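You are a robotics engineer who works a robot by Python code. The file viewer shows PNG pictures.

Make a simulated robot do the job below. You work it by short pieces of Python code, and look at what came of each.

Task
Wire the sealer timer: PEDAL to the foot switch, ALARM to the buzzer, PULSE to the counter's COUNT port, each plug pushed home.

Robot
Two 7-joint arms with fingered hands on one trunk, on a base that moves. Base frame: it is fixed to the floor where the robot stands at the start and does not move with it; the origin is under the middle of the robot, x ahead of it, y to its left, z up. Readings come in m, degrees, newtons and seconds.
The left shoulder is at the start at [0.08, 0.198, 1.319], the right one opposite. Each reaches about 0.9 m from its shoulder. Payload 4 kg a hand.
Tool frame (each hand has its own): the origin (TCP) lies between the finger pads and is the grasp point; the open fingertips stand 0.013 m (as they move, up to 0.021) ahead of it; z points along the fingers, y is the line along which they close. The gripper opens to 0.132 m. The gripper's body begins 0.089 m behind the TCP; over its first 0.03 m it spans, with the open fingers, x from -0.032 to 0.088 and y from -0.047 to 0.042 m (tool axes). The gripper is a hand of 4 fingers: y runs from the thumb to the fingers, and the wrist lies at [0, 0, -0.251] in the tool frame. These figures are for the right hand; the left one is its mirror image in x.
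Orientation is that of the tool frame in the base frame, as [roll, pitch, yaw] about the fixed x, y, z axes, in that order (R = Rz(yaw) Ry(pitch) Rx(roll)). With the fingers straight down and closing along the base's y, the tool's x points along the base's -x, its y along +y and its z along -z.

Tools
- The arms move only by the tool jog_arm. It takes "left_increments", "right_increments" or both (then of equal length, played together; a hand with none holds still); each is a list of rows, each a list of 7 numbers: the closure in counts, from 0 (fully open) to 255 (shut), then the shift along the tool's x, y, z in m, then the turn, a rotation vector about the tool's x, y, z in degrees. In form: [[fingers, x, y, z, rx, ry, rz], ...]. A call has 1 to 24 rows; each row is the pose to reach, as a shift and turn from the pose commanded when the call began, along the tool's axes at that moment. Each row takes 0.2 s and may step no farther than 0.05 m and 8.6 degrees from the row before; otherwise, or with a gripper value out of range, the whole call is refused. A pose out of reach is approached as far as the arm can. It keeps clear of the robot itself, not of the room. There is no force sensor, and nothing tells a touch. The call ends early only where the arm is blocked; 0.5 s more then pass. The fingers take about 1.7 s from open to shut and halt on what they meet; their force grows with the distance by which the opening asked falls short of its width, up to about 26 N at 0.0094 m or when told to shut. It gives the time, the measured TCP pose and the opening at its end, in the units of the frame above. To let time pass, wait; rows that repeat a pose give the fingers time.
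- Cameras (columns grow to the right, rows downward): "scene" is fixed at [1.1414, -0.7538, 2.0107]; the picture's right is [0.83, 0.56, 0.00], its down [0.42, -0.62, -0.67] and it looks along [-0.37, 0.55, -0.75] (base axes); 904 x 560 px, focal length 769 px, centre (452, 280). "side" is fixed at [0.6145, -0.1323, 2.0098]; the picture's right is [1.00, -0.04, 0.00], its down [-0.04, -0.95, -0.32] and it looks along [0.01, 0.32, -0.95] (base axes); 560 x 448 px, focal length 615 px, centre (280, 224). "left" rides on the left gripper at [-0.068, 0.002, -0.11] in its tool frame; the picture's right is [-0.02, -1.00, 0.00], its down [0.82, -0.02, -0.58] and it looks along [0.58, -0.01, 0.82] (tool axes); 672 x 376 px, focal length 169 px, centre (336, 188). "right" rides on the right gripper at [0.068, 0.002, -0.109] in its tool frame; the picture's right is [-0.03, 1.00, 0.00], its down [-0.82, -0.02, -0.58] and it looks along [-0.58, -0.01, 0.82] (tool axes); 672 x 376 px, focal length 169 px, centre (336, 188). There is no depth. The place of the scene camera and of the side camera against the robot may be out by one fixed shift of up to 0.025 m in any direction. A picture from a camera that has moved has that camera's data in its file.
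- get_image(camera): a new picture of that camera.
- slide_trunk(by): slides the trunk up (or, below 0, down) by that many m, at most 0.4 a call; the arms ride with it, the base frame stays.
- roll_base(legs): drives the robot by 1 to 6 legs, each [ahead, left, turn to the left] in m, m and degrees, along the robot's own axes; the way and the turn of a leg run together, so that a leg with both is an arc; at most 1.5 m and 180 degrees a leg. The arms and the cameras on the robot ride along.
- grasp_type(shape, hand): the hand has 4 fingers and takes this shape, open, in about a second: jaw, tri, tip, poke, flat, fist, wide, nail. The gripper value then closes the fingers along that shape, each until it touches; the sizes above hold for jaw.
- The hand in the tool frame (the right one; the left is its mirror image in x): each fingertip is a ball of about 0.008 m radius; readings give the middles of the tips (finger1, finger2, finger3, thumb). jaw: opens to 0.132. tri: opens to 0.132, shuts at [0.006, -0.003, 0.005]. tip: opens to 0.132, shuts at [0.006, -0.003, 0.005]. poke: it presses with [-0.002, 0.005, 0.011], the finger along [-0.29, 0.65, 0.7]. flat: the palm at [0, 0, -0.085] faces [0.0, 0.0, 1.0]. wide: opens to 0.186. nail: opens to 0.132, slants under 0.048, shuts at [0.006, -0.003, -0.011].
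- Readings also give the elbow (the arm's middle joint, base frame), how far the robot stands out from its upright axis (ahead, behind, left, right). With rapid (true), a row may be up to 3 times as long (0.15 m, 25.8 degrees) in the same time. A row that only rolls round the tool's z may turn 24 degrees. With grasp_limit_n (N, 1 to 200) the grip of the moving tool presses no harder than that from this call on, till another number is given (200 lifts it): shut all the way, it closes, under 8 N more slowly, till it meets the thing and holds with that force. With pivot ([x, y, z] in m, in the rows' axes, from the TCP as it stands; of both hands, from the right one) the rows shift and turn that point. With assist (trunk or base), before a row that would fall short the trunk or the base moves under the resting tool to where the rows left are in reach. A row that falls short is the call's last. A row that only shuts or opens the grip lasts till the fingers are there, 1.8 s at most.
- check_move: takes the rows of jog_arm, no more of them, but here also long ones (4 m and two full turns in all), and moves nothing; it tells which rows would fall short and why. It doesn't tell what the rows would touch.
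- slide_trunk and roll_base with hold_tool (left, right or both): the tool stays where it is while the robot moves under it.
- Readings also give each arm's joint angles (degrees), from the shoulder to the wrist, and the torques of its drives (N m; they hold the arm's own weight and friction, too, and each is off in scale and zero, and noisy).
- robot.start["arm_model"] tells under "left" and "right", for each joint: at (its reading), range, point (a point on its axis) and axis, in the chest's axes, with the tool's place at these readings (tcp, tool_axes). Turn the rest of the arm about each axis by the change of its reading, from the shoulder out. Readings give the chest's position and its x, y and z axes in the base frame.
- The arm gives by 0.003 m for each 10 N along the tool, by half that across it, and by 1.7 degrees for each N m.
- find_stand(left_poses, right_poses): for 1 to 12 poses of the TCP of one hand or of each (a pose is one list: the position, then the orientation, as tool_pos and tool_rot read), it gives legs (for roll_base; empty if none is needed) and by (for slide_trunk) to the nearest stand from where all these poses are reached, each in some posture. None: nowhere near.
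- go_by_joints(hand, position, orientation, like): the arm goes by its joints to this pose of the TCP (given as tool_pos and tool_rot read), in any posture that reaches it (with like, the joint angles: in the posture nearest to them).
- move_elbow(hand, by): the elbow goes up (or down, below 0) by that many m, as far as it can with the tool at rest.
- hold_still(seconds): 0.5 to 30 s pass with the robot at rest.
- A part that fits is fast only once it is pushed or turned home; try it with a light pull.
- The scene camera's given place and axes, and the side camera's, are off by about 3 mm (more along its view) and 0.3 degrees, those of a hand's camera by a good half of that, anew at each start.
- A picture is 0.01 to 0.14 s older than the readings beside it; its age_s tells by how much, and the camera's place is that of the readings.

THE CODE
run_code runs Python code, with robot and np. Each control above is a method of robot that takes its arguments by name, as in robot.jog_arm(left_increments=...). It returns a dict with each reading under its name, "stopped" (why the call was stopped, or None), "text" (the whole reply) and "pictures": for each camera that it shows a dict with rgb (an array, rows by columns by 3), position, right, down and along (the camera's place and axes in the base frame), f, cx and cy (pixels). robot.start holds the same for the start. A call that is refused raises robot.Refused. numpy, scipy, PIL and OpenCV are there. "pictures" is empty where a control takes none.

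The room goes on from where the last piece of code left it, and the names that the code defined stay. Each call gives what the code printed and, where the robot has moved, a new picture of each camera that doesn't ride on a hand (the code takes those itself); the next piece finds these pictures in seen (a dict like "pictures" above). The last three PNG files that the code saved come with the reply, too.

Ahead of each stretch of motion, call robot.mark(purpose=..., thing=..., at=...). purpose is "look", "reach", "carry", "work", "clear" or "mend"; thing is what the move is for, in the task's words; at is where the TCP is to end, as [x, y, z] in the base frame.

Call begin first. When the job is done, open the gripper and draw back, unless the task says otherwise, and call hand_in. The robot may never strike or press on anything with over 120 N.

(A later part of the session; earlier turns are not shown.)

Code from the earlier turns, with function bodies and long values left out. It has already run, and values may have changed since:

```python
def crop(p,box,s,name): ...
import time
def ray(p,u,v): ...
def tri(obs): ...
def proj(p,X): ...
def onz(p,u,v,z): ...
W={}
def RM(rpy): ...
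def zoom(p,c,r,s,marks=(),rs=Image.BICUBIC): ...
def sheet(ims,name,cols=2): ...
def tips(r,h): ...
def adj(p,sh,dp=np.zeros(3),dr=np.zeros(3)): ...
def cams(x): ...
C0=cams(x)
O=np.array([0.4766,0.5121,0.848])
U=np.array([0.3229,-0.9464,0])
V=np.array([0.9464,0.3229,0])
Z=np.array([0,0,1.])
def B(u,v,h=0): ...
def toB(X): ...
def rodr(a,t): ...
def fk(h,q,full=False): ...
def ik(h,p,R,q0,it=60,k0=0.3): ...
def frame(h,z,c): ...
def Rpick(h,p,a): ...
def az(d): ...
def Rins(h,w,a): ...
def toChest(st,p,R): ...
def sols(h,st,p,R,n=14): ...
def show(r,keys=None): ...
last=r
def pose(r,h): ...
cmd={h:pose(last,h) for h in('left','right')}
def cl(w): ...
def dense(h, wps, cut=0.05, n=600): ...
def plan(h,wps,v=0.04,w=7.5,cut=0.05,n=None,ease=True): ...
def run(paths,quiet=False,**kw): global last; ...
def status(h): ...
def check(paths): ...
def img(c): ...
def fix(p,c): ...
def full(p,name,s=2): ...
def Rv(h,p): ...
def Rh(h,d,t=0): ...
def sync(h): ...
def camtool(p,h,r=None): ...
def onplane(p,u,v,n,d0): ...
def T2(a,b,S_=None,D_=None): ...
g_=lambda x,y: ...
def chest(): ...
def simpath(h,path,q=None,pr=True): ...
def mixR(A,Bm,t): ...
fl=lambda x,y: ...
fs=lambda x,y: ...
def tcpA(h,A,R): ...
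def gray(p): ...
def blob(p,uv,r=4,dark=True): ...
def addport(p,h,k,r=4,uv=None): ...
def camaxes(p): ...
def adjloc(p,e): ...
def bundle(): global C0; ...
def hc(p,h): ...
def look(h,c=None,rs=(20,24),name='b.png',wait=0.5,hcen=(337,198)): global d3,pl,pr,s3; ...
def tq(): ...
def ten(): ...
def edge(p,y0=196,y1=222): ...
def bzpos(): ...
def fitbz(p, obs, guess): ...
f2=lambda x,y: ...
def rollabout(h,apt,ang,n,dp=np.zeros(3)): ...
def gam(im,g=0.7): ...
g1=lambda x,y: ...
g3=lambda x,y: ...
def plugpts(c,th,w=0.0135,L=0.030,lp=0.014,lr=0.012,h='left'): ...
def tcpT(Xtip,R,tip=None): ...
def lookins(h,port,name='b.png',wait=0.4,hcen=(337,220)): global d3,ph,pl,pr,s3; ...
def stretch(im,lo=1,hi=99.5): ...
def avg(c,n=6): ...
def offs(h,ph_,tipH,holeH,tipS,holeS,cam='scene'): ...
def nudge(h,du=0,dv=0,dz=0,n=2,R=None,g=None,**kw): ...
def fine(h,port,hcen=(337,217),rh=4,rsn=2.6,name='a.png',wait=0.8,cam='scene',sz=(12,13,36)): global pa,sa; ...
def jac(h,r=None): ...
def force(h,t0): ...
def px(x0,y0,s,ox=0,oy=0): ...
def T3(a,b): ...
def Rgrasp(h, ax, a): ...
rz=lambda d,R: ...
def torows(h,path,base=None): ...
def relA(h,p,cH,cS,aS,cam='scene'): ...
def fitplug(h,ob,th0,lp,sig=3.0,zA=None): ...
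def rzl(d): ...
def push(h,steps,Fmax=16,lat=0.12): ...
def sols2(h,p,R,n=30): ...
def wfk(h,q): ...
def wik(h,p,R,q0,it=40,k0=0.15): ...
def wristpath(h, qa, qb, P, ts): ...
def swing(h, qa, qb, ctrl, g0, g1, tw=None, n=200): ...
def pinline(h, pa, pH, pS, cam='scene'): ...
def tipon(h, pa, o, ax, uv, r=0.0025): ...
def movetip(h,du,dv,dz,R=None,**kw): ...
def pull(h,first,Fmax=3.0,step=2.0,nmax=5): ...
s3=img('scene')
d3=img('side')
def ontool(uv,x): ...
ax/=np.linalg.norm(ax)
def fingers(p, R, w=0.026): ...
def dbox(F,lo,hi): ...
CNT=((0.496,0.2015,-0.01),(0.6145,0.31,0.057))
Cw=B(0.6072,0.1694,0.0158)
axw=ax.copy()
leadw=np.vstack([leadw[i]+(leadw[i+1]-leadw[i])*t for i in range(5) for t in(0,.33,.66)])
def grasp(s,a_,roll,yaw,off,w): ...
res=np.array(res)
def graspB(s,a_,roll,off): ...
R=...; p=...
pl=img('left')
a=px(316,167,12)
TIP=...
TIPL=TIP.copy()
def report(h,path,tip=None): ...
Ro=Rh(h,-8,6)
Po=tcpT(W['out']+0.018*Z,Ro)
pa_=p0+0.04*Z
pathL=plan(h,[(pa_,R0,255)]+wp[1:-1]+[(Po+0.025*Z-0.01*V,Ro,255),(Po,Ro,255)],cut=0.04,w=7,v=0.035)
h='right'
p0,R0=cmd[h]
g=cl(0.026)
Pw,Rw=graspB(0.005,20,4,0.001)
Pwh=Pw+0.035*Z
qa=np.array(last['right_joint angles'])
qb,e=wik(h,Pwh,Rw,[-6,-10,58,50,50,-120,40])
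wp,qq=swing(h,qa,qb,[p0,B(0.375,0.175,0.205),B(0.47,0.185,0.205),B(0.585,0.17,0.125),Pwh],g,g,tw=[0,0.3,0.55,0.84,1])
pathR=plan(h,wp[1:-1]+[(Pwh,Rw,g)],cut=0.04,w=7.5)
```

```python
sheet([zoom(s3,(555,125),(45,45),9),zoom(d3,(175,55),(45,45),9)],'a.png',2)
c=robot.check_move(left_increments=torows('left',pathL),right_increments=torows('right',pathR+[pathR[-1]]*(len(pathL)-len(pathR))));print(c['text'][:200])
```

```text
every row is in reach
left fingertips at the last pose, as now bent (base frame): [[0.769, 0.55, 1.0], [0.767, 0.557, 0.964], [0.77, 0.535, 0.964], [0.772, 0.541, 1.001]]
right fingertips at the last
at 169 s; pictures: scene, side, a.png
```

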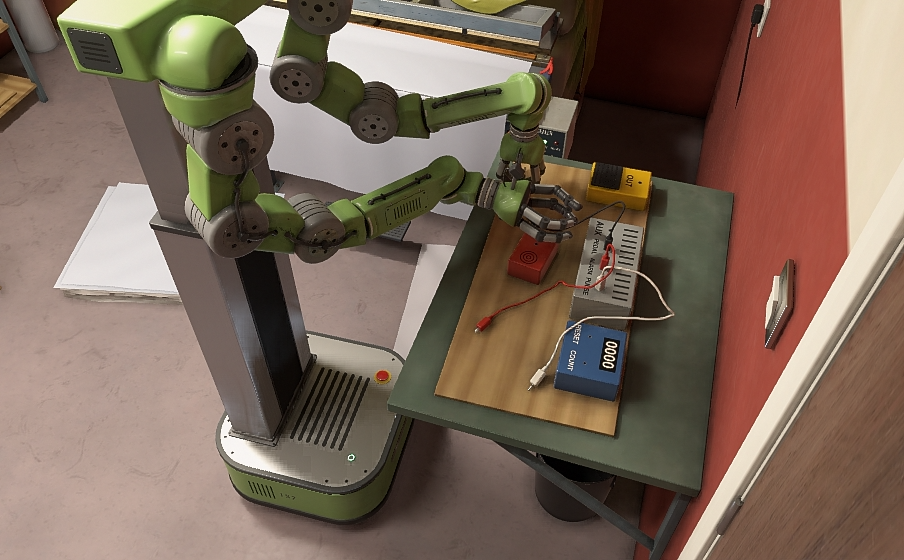

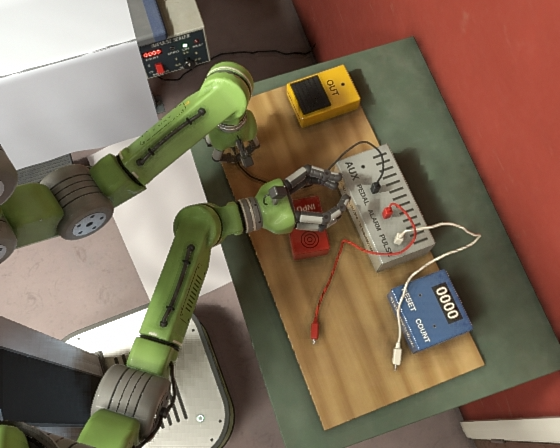

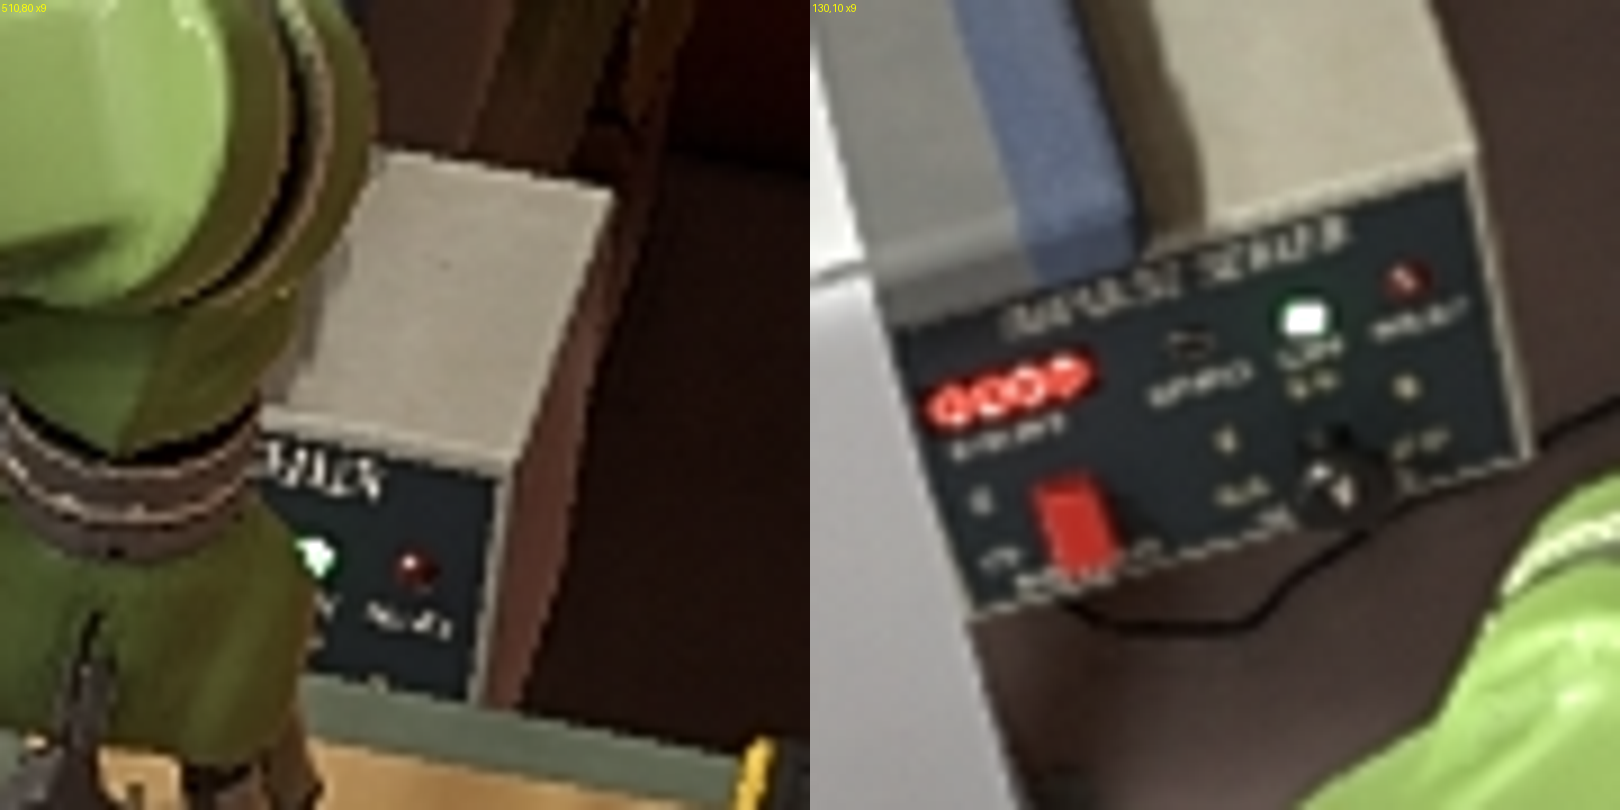

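```python
X,e=T3(px(510,80,9)(515,462),px(130,10,9,810)(1475,150));print('sealer corner',np.round(toB(X),3),e)
if toB(X)[0]<-0.1:
    robot.mark(purpose='carry',thing='black plug to the foot switch OUT (right hand goes to the white plug meanwhile)',at=list(map(float,Po)))
    run({'left':pathL,'right':pathR})
    if last['stopped']: sync('left');sync('right')
    TIP=TIPL.copy();lookins('left','out',name='a.png',wait=0.8,hcen=(336,222))
    t,R=pose(last,'right');look('right',c=t+R@np.array([0.018,0,0.02]),hcen=(337,160))
```

```text
sealer corner [-0.293  0.089 -0.124] 0.00039889340085060644
left t 173.8 B [0.0636 0.2858 0.1341] err mm(uvz) [-0.8 -0.8  1.8] rot err [-0.6  0.1 -0.1] w 0.0097 q [26.5, -5.0, 38.4, 58.3, 87.8, -40.8, 22.0]
right t 173.8 B [0.6267 0.1589 0.0542] err mm(uvz) [-0.   1.6  2.1] rot err [-0.2  0.1 -0.1] w 0.0262 q [3.4, -3.9, 69.1, 37.8, 43.9, -120.1, 67.2]
tip-port mm [-0.7 -0.9 19.8]
at 174 s; pictures: scene, side, a.png, b.png
```

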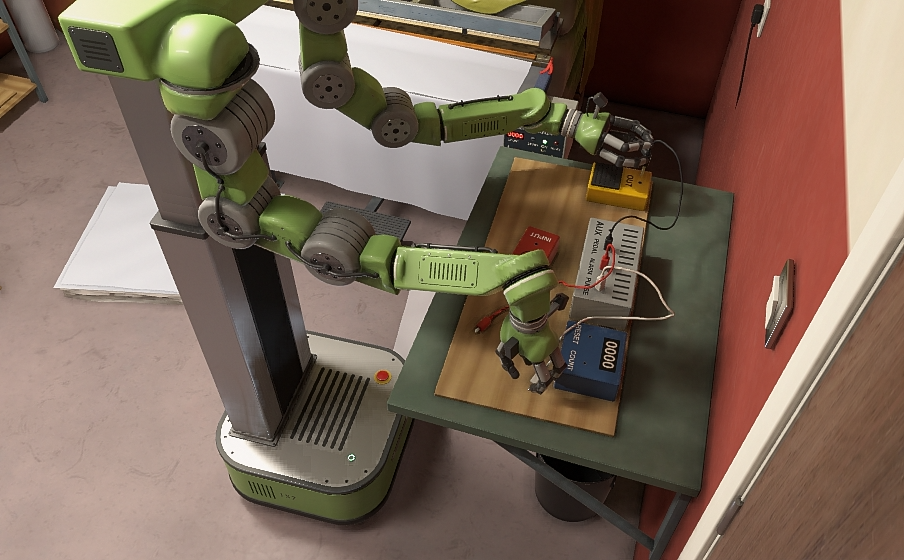

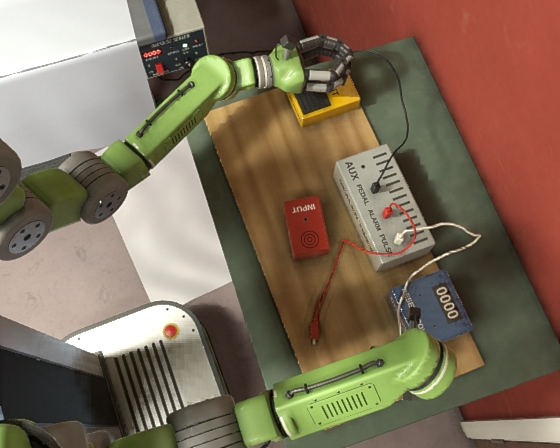

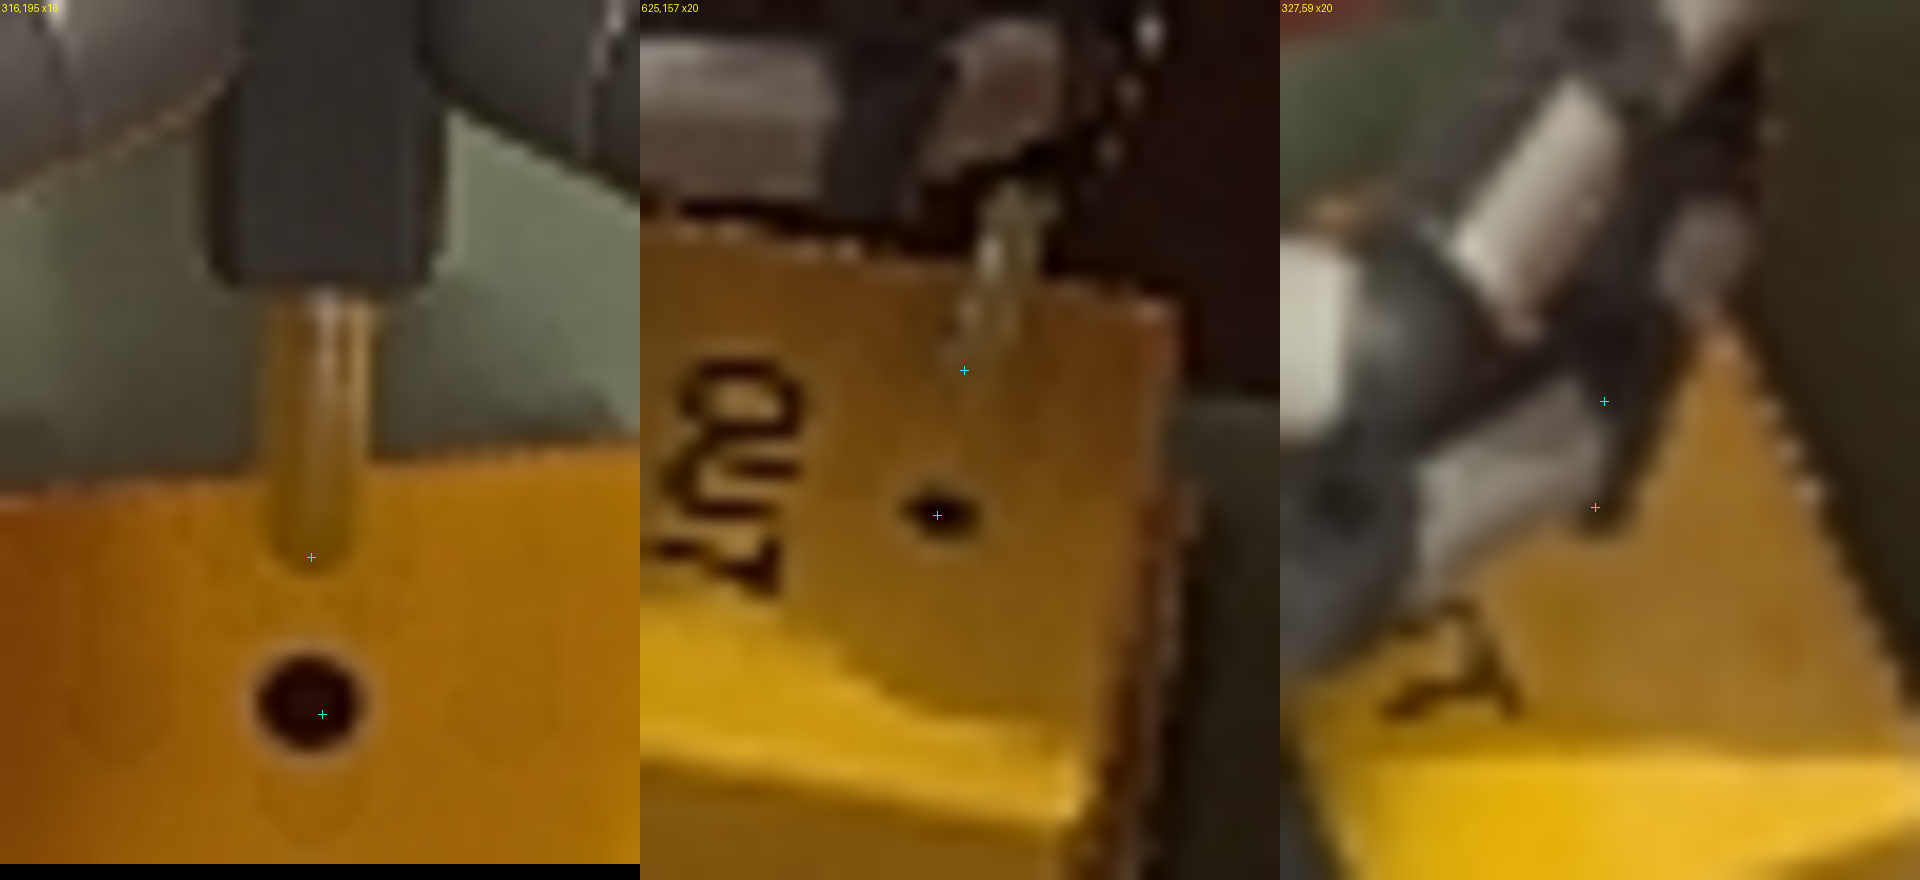

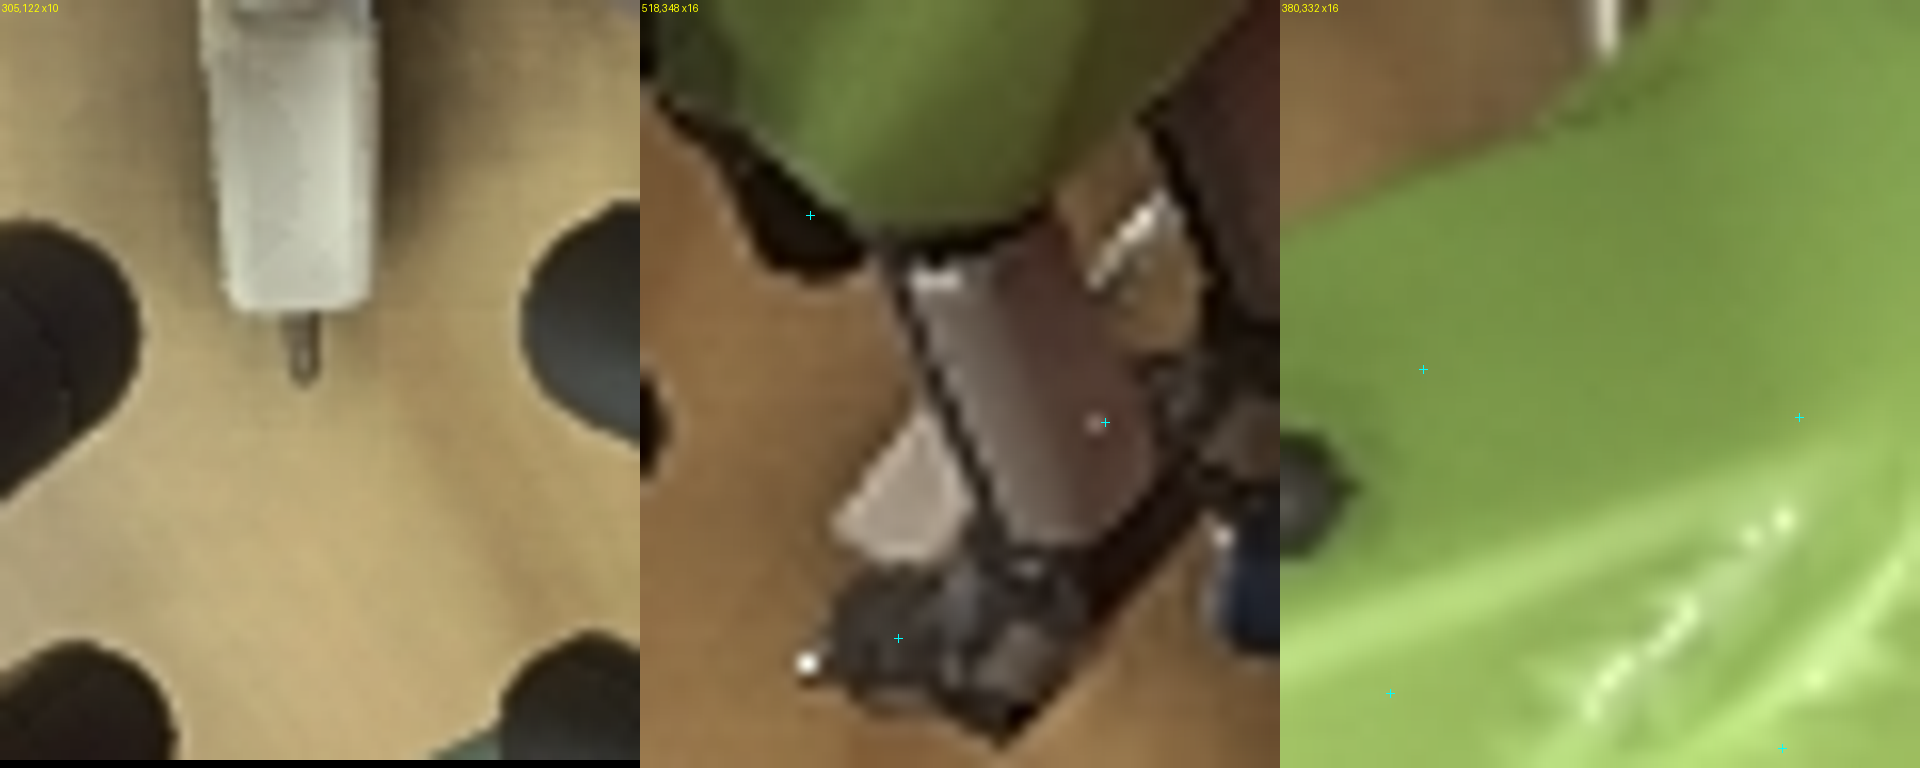

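```python
h='left';pa=img(h);sa=img('scene')
sheet([stretch(zoom(pa,(336,222),(12,24),18),1),stretch(zoom(sa,(642,173),(12,12),36),1)],'a.png',2)
a=px(316,195,16);b=px(625,157,20,640)
o,ax=pinline(h,pa,[a(321,310),a(311,530)],[b(1018,205),b(980,340)])
Tp=tipon(h,pa,o[0],ax,a(311,533))
hH=blob(pa,a(310,703),5);hS=blob(sa,b(940,513),3.2);H,e=tri([(hc(pa,h),*hH),(C0['scene'],*hS)])
print(np.round(toB(Tp),4),np.round(toB(H),4),e);t,R=pose(last,h);print(R.T@(Tp-t),last['left_fingertips'])
```

```text
pts [array([0.0637, 0.29  , 0.0855]), array([0.0635, 0.2895, 0.0665])] axis uvz [-0.01  -0.026 -1.   ] in tool [0.997 0.008 0.08 ]
[0.0635 0.2894 0.0619] [0.0641 0.2902 0.0423] [0.0002728934317828519, 0.0002728934317827525]
[0.07139387 0.0006561  0.01122411] [[-0.0183, 0.0026, 0.0012], [0.0175, 0.0115, 0.0038], [0.018, -0.0128, 0.0035], [-0.019, -0.0065, 0.0018]]
at 174 s; pictures: a.png
```

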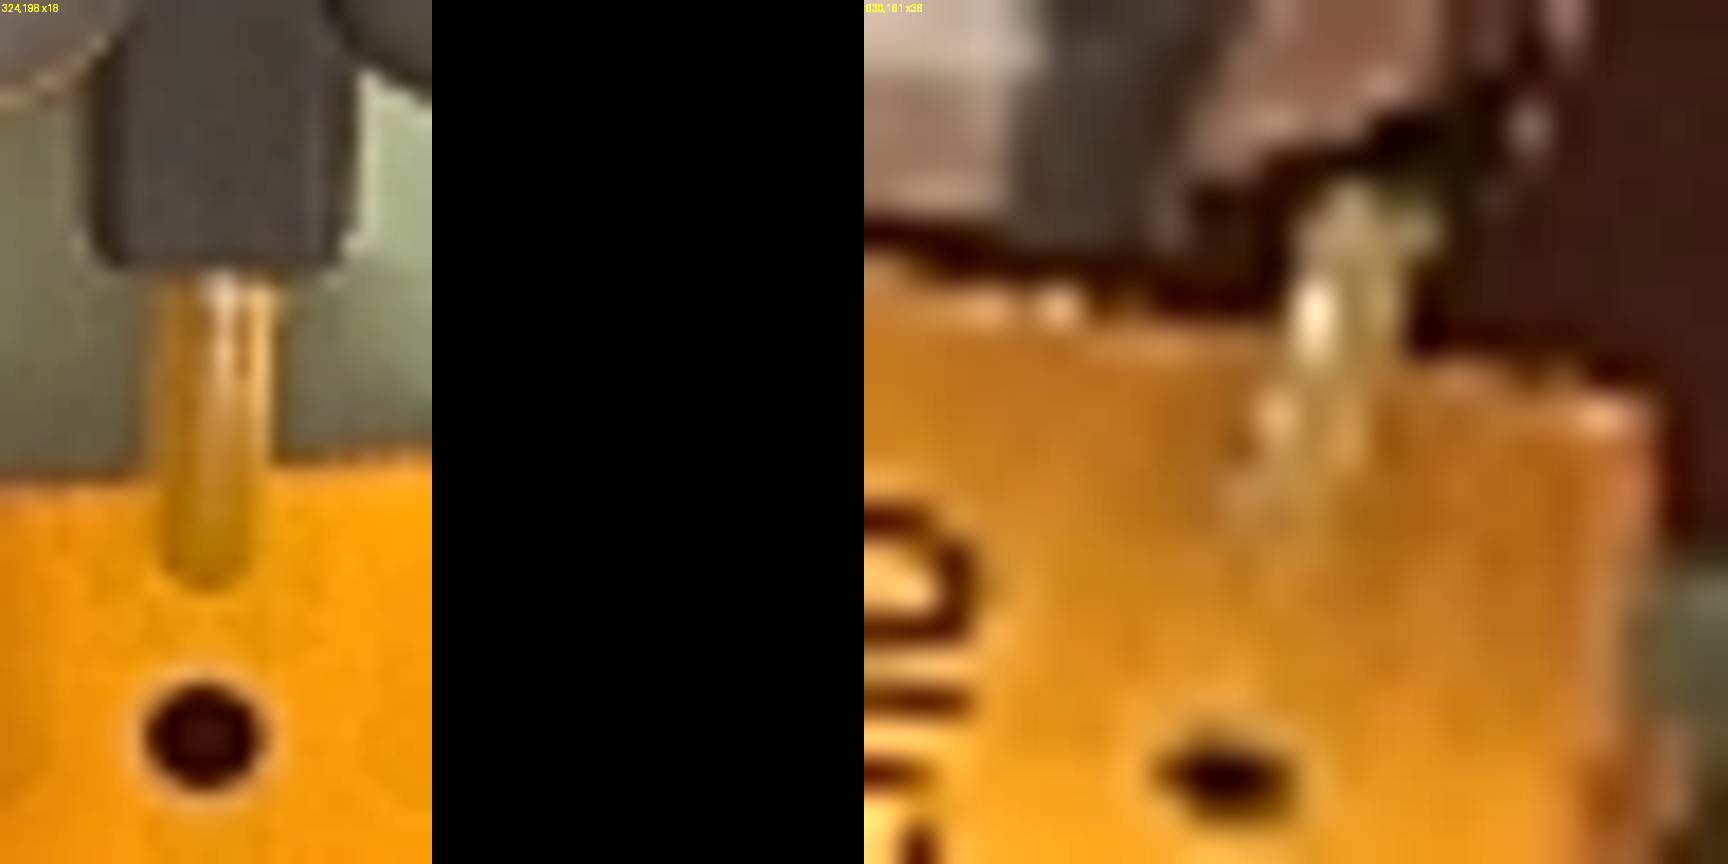

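```python
TIP=R.T@(Tp-t);Ro=Rh(h,-8,5)
path=movetip(h,0.5,0.7,-16,Ro,n=3)
robot.mark(purpose='carry',thing='black plug to the foot switch OUT',at=list(map(float,path[-1][0])))
run({h:path})
fine(h,'out',hcen=(336,228),sz=(12,13,36))
```

```text
left t 175.2 B [0.0617 0.2836 0.1182] err mm(uvz) [-3.  -2.4  2. ] rot err [-0.5  0.5  0. ] w 0.0097 q [26.8, -3.5, 34.6, 58.1, 92.3, -40.5, 16.6]
pred hole [337.23 230.32] [639.89 182.77] tip px [334.78 229.47]
at 175 s; pictures: scene, side, a.png
```

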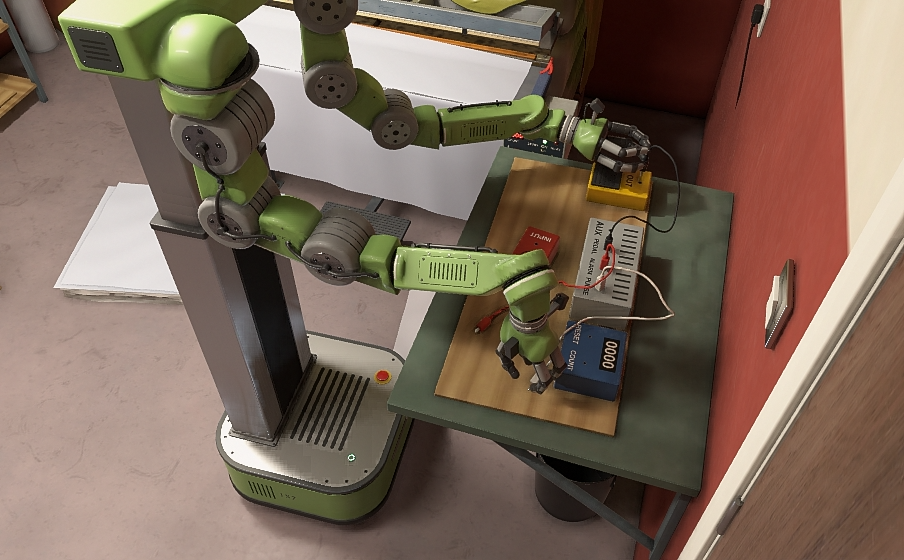

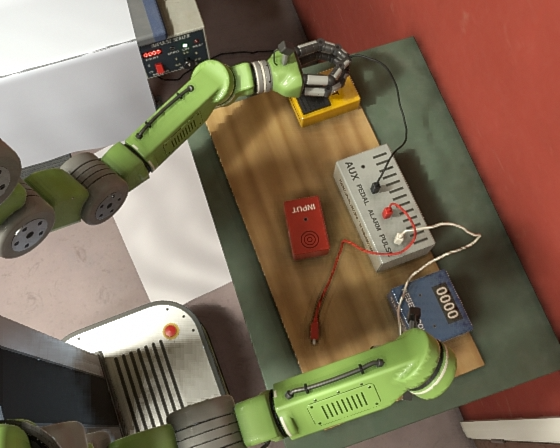

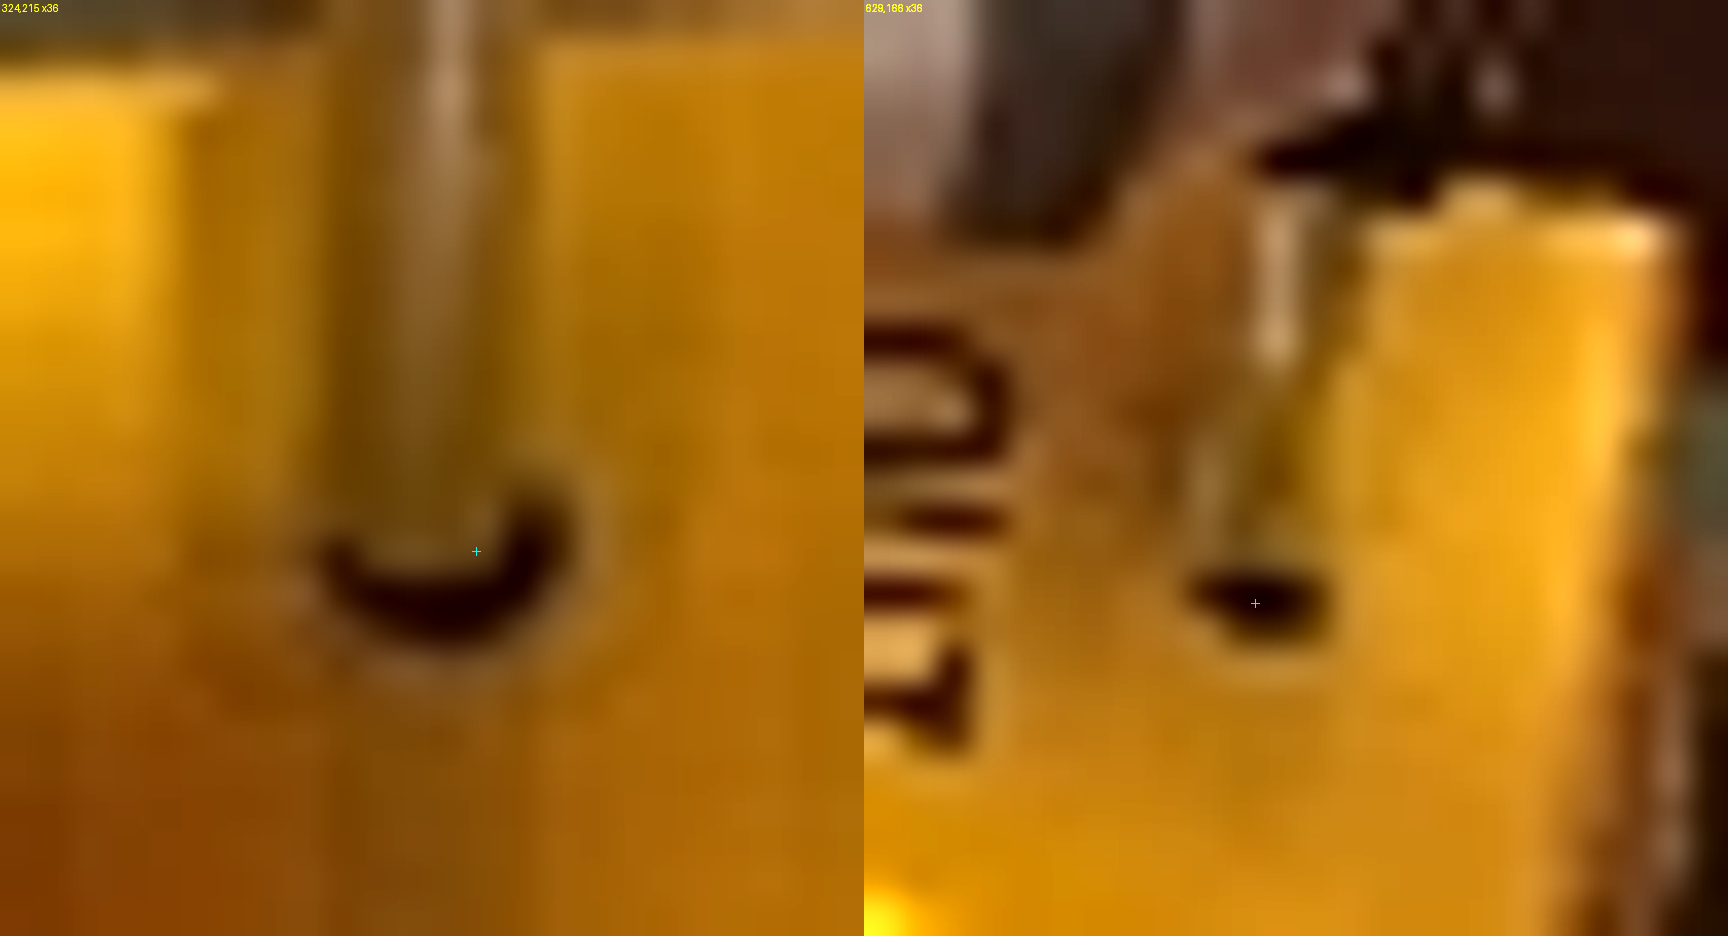

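```python
robot.mark(purpose='work',thing='black plug into the foot switch OUT',at=list(map(float,cmd[h][0]-0.033*Z)))
T0=np.array(last['left_joint torques'])
p0,R0=cmd[h];d=1e-3*(1.2*U+2.0*V)
run({h:[(p0+d-1e-3*z*Z,R0,255) for z in (0.5,3.5,7,10.5)]})
print(force(h,T0));fine(h,'out',hcen=(336,224),sz=(12,13,36),wait=0.3)
```

```text
left t 176.5 B [0.0632 0.286  0.1106] err mm(uvz) [-2.6 -2.   4.9] rot err [-0.5  0.5  0. ] w 0.0097 q [26.5, -1.8, 32.4, 57.1, 94.2, -39.9, 13.9]
[-0.5  3.5 -1.1]
pred hole [336.72 228.16] [639.89 182.77] tip px [334.78 229.47]
at 177 s; pictures: scene, side, a.png
```

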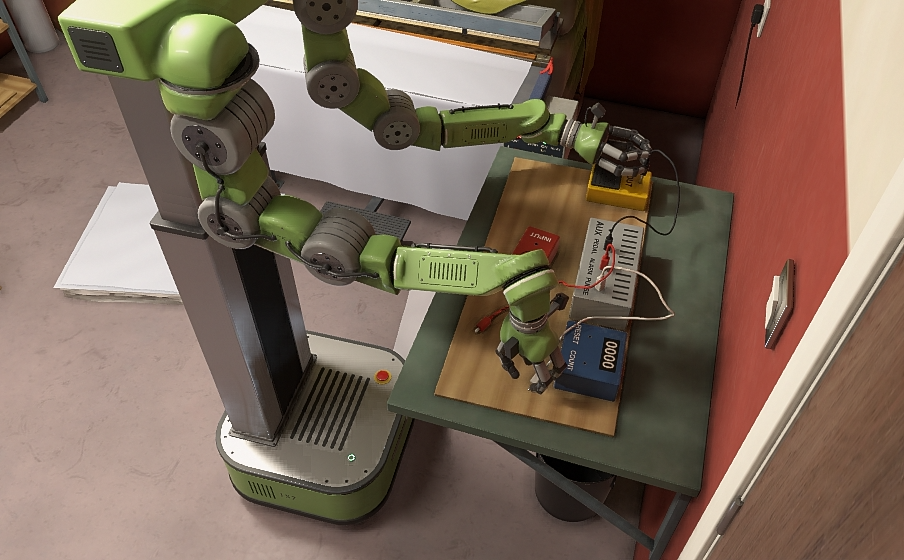

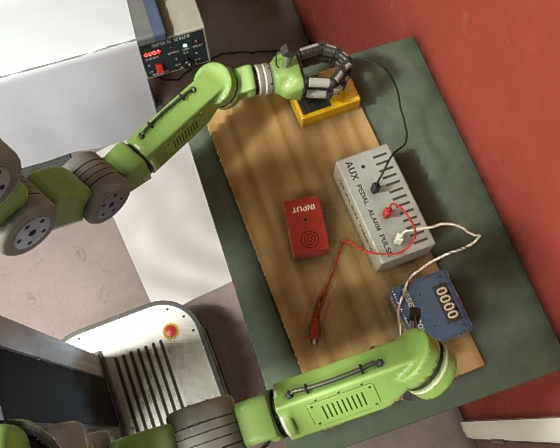

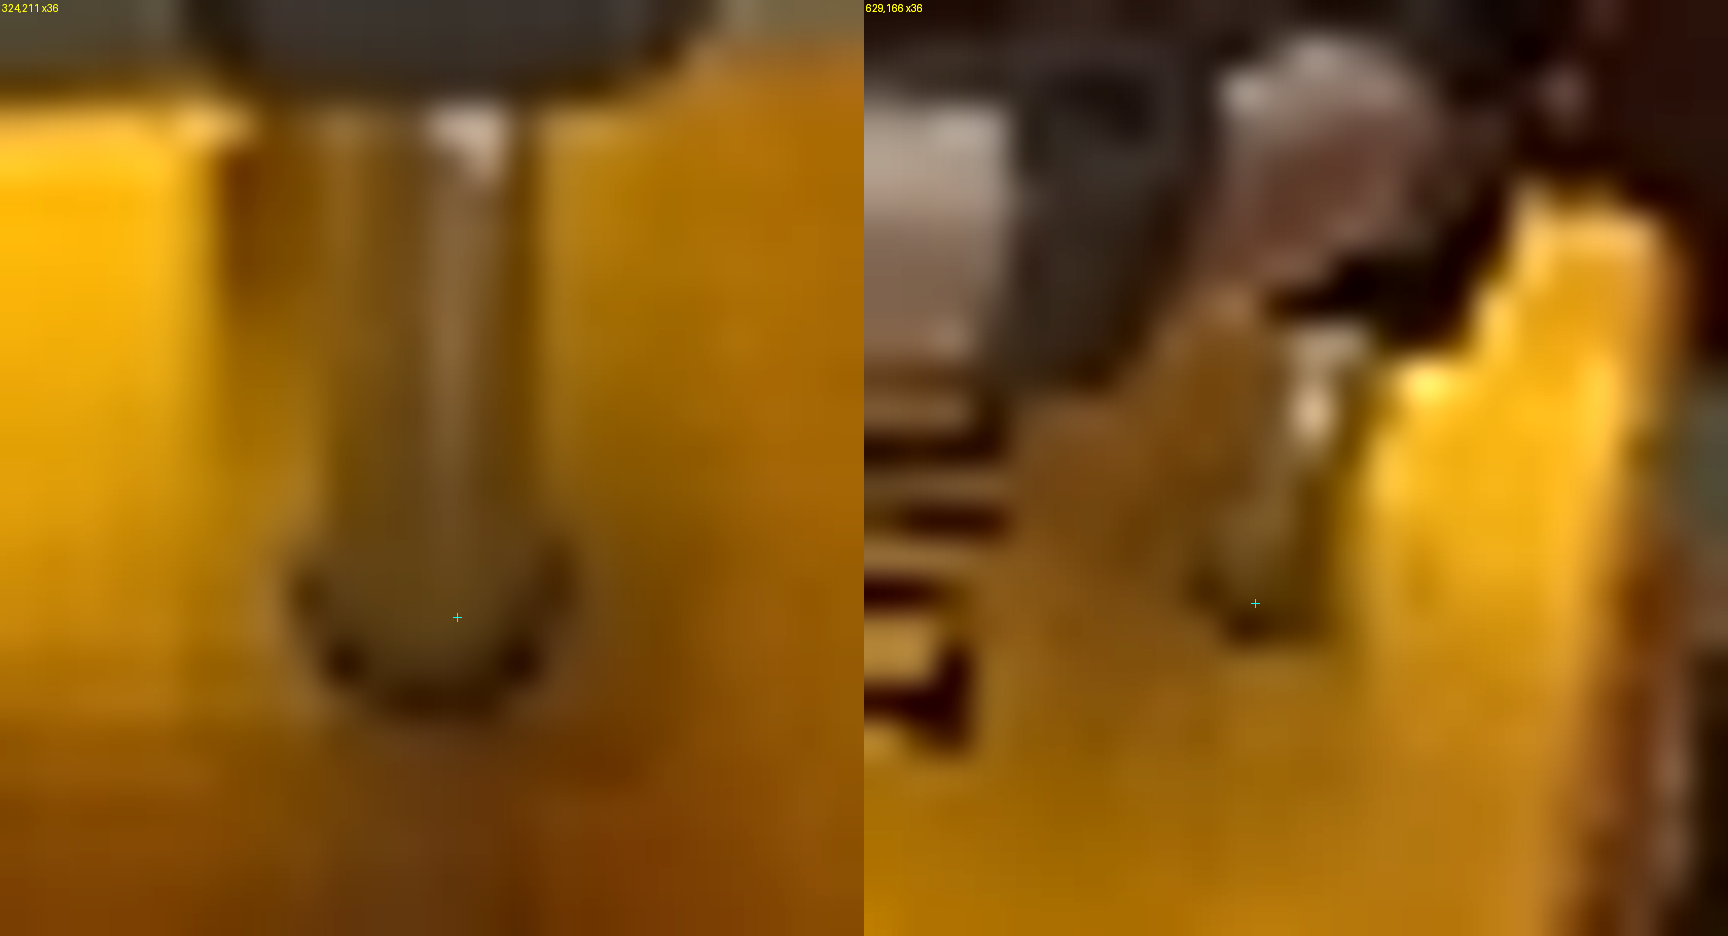

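```python
T0=0.5*(T0+np.array(last['left_joint torques']))
push(h,[14,10],Fmax=18)
time.sleep(0.4);pa=img(h);sa=img('scene')
sheet([stretch(zoom(pa,(336,222),(14,20),18),1),stretch(zoom(sa,(618,172),(38,24),15),0.5)],'a.png',2)
```

```text
cmd h 0.0917 meas [0.0634 0.2852 0.0962] F [-0.8  2.4 -6.3]
cmd h 0.0817 meas [0.0629 0.2857 0.0949] F [ -0.6   8.3 -17.7]
at 178 s; pictures: scene, side
```

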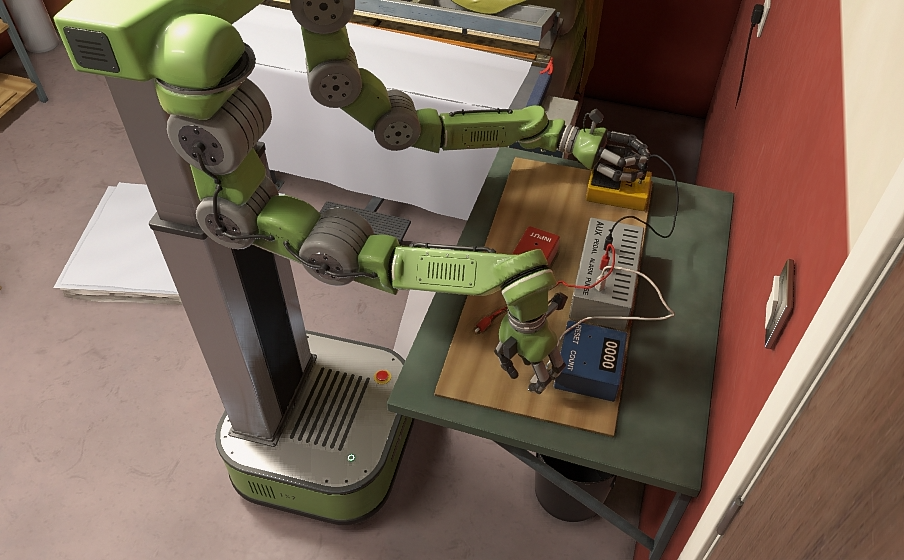

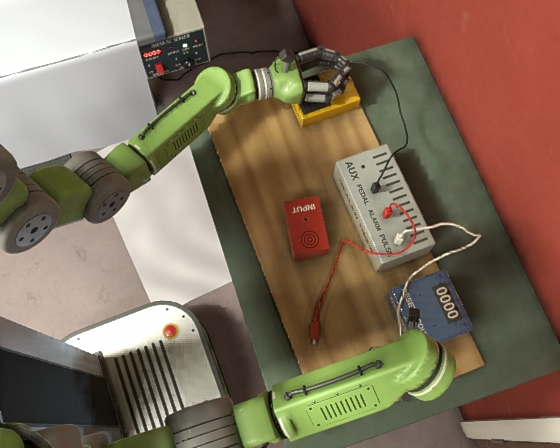

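```python
pa=img(h);sa=img('scene');status(h)
sheet([stretch(zoom(pa,(336,215),(22,28),14),1),stretch(zoom(sa,(620,172),(36,28),13),0.5)],'a.png',2)
print(last['chest position'],last['left_fingertips'])
```

```text
left t 178.3 B [0.0629 0.2857 0.0949] err mm(uvz) [-3.1 -1.8 13.2] rot err [-0.6 -0.2  0.2] w 0.0097 q [26.4, 1.1, 27.9, 55.7, 99.1, -39.6, 8.0]
[0.2202, -0.0167, 1.3242] [[-0.0183, 0.0026, 0.0012], [0.0175, 0.0115, 0.0038], [0.018, -0.0128, 0.0035], [-0.019, -0.0065, 0.0018]]
at 178 s; pictures: a.png
```

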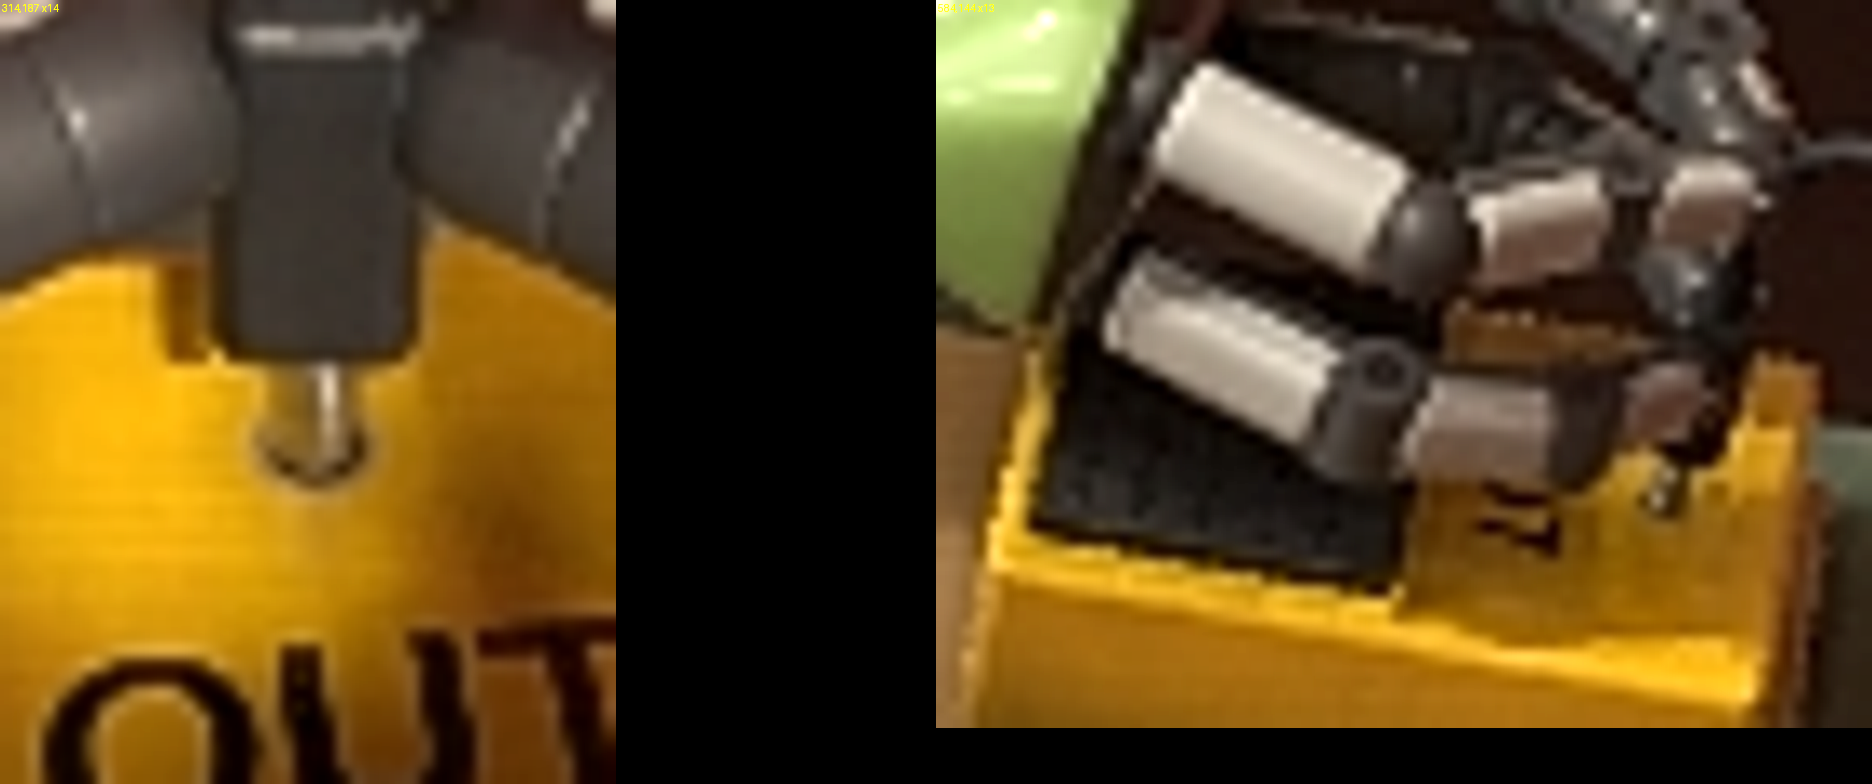

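```python
nudge(h,0,-1.8,-2,n=2);print(force(h,T0))
push(h,[4],Fmax=22)
fine(h,'out',hcen=(336,217),sz=(12,16,28),wait=0.5)
```

```text
left t 179.0 B [0.0623 0.2847 0.0899] err mm(uvz) [-3.7 -0.9 10.2] rot err [-0.7  0.1  0.1] w 0.0097 q [26.6, 1.1, 27.3, 55.7, 99.9, -39.8, 7.2]
[ -0.7   3.3 -11.9]
cmd h 0.0757 meas [0.0637 0.2842 0.085 ] F [ -0.9  -0.1 -10.4]
pred hole [336.77 211.83] [639.89 182.77] tip px [334.78 229.47]
at 180 s; pictures: scene, side, a.png
```

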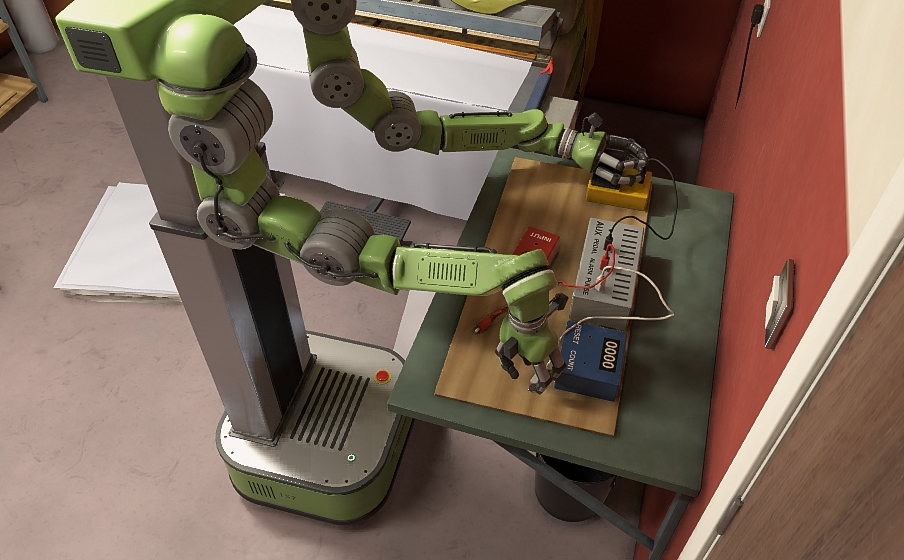

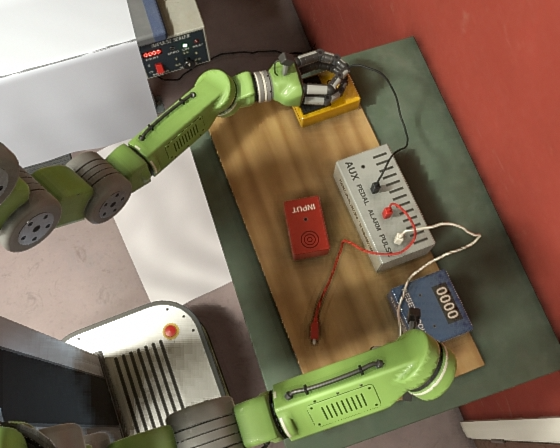

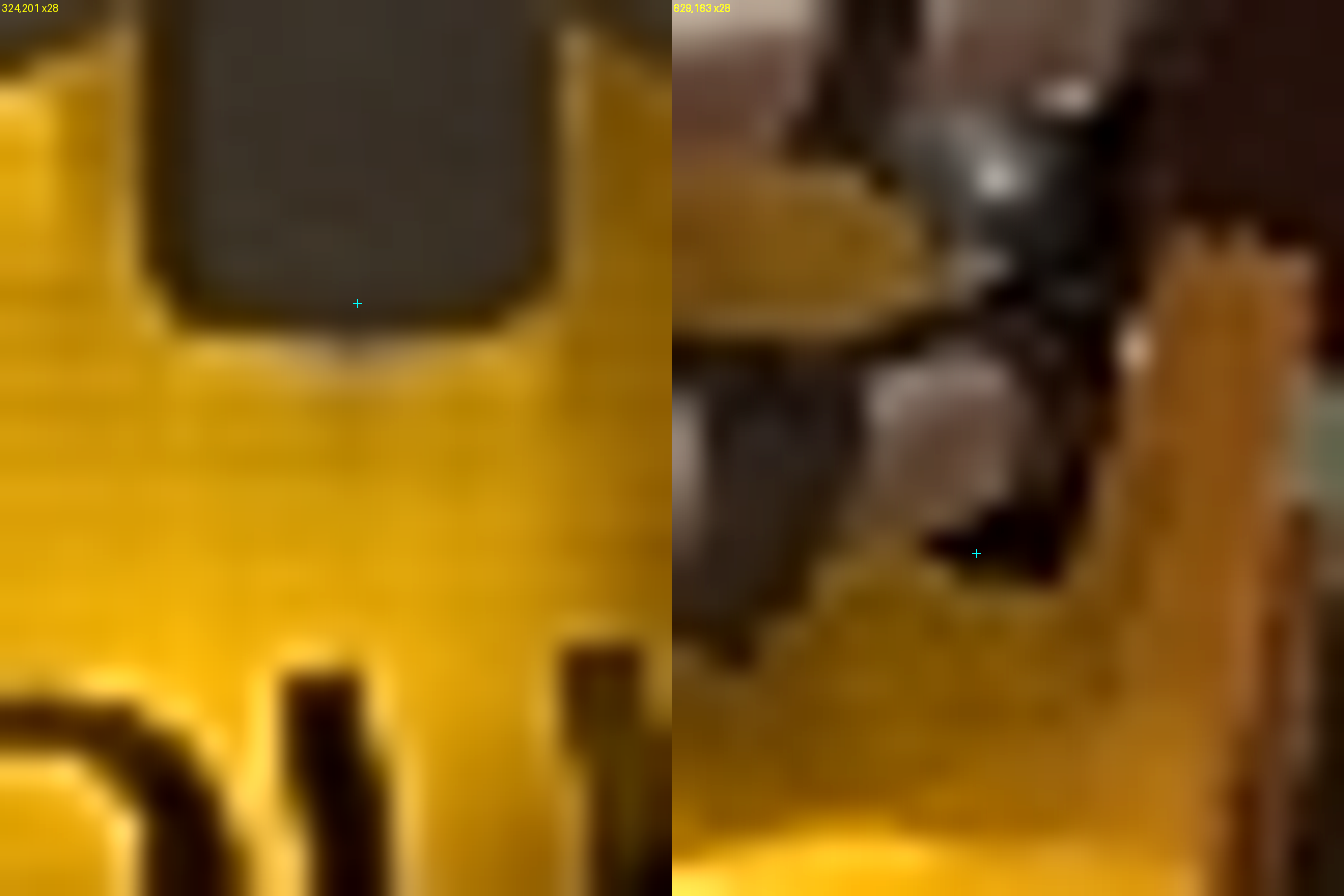

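```python
push(h,[5,4,4],Fmax=19)
fine(h,'out',hcen=(336,217),sz=(12,16,28),wait=0.5)
sheet([stretch(zoom(sa,(620,176),(36,28),16),0.5)],'b.png',1)
```

```text
cmd h 0.0707 meas [0.0625 0.2851 0.0842] F [ -0.7   3.5 -16.4]
cmd h 0.0667 meas [0.0626 0.285  0.0839] F [ -0.8   0.3 -19.6]
pred hole [336.92 209.03] [639.89 182.77] tip px [334.78 229.47]
at 181 s; pictures: scene, side, a.png, b.png
```

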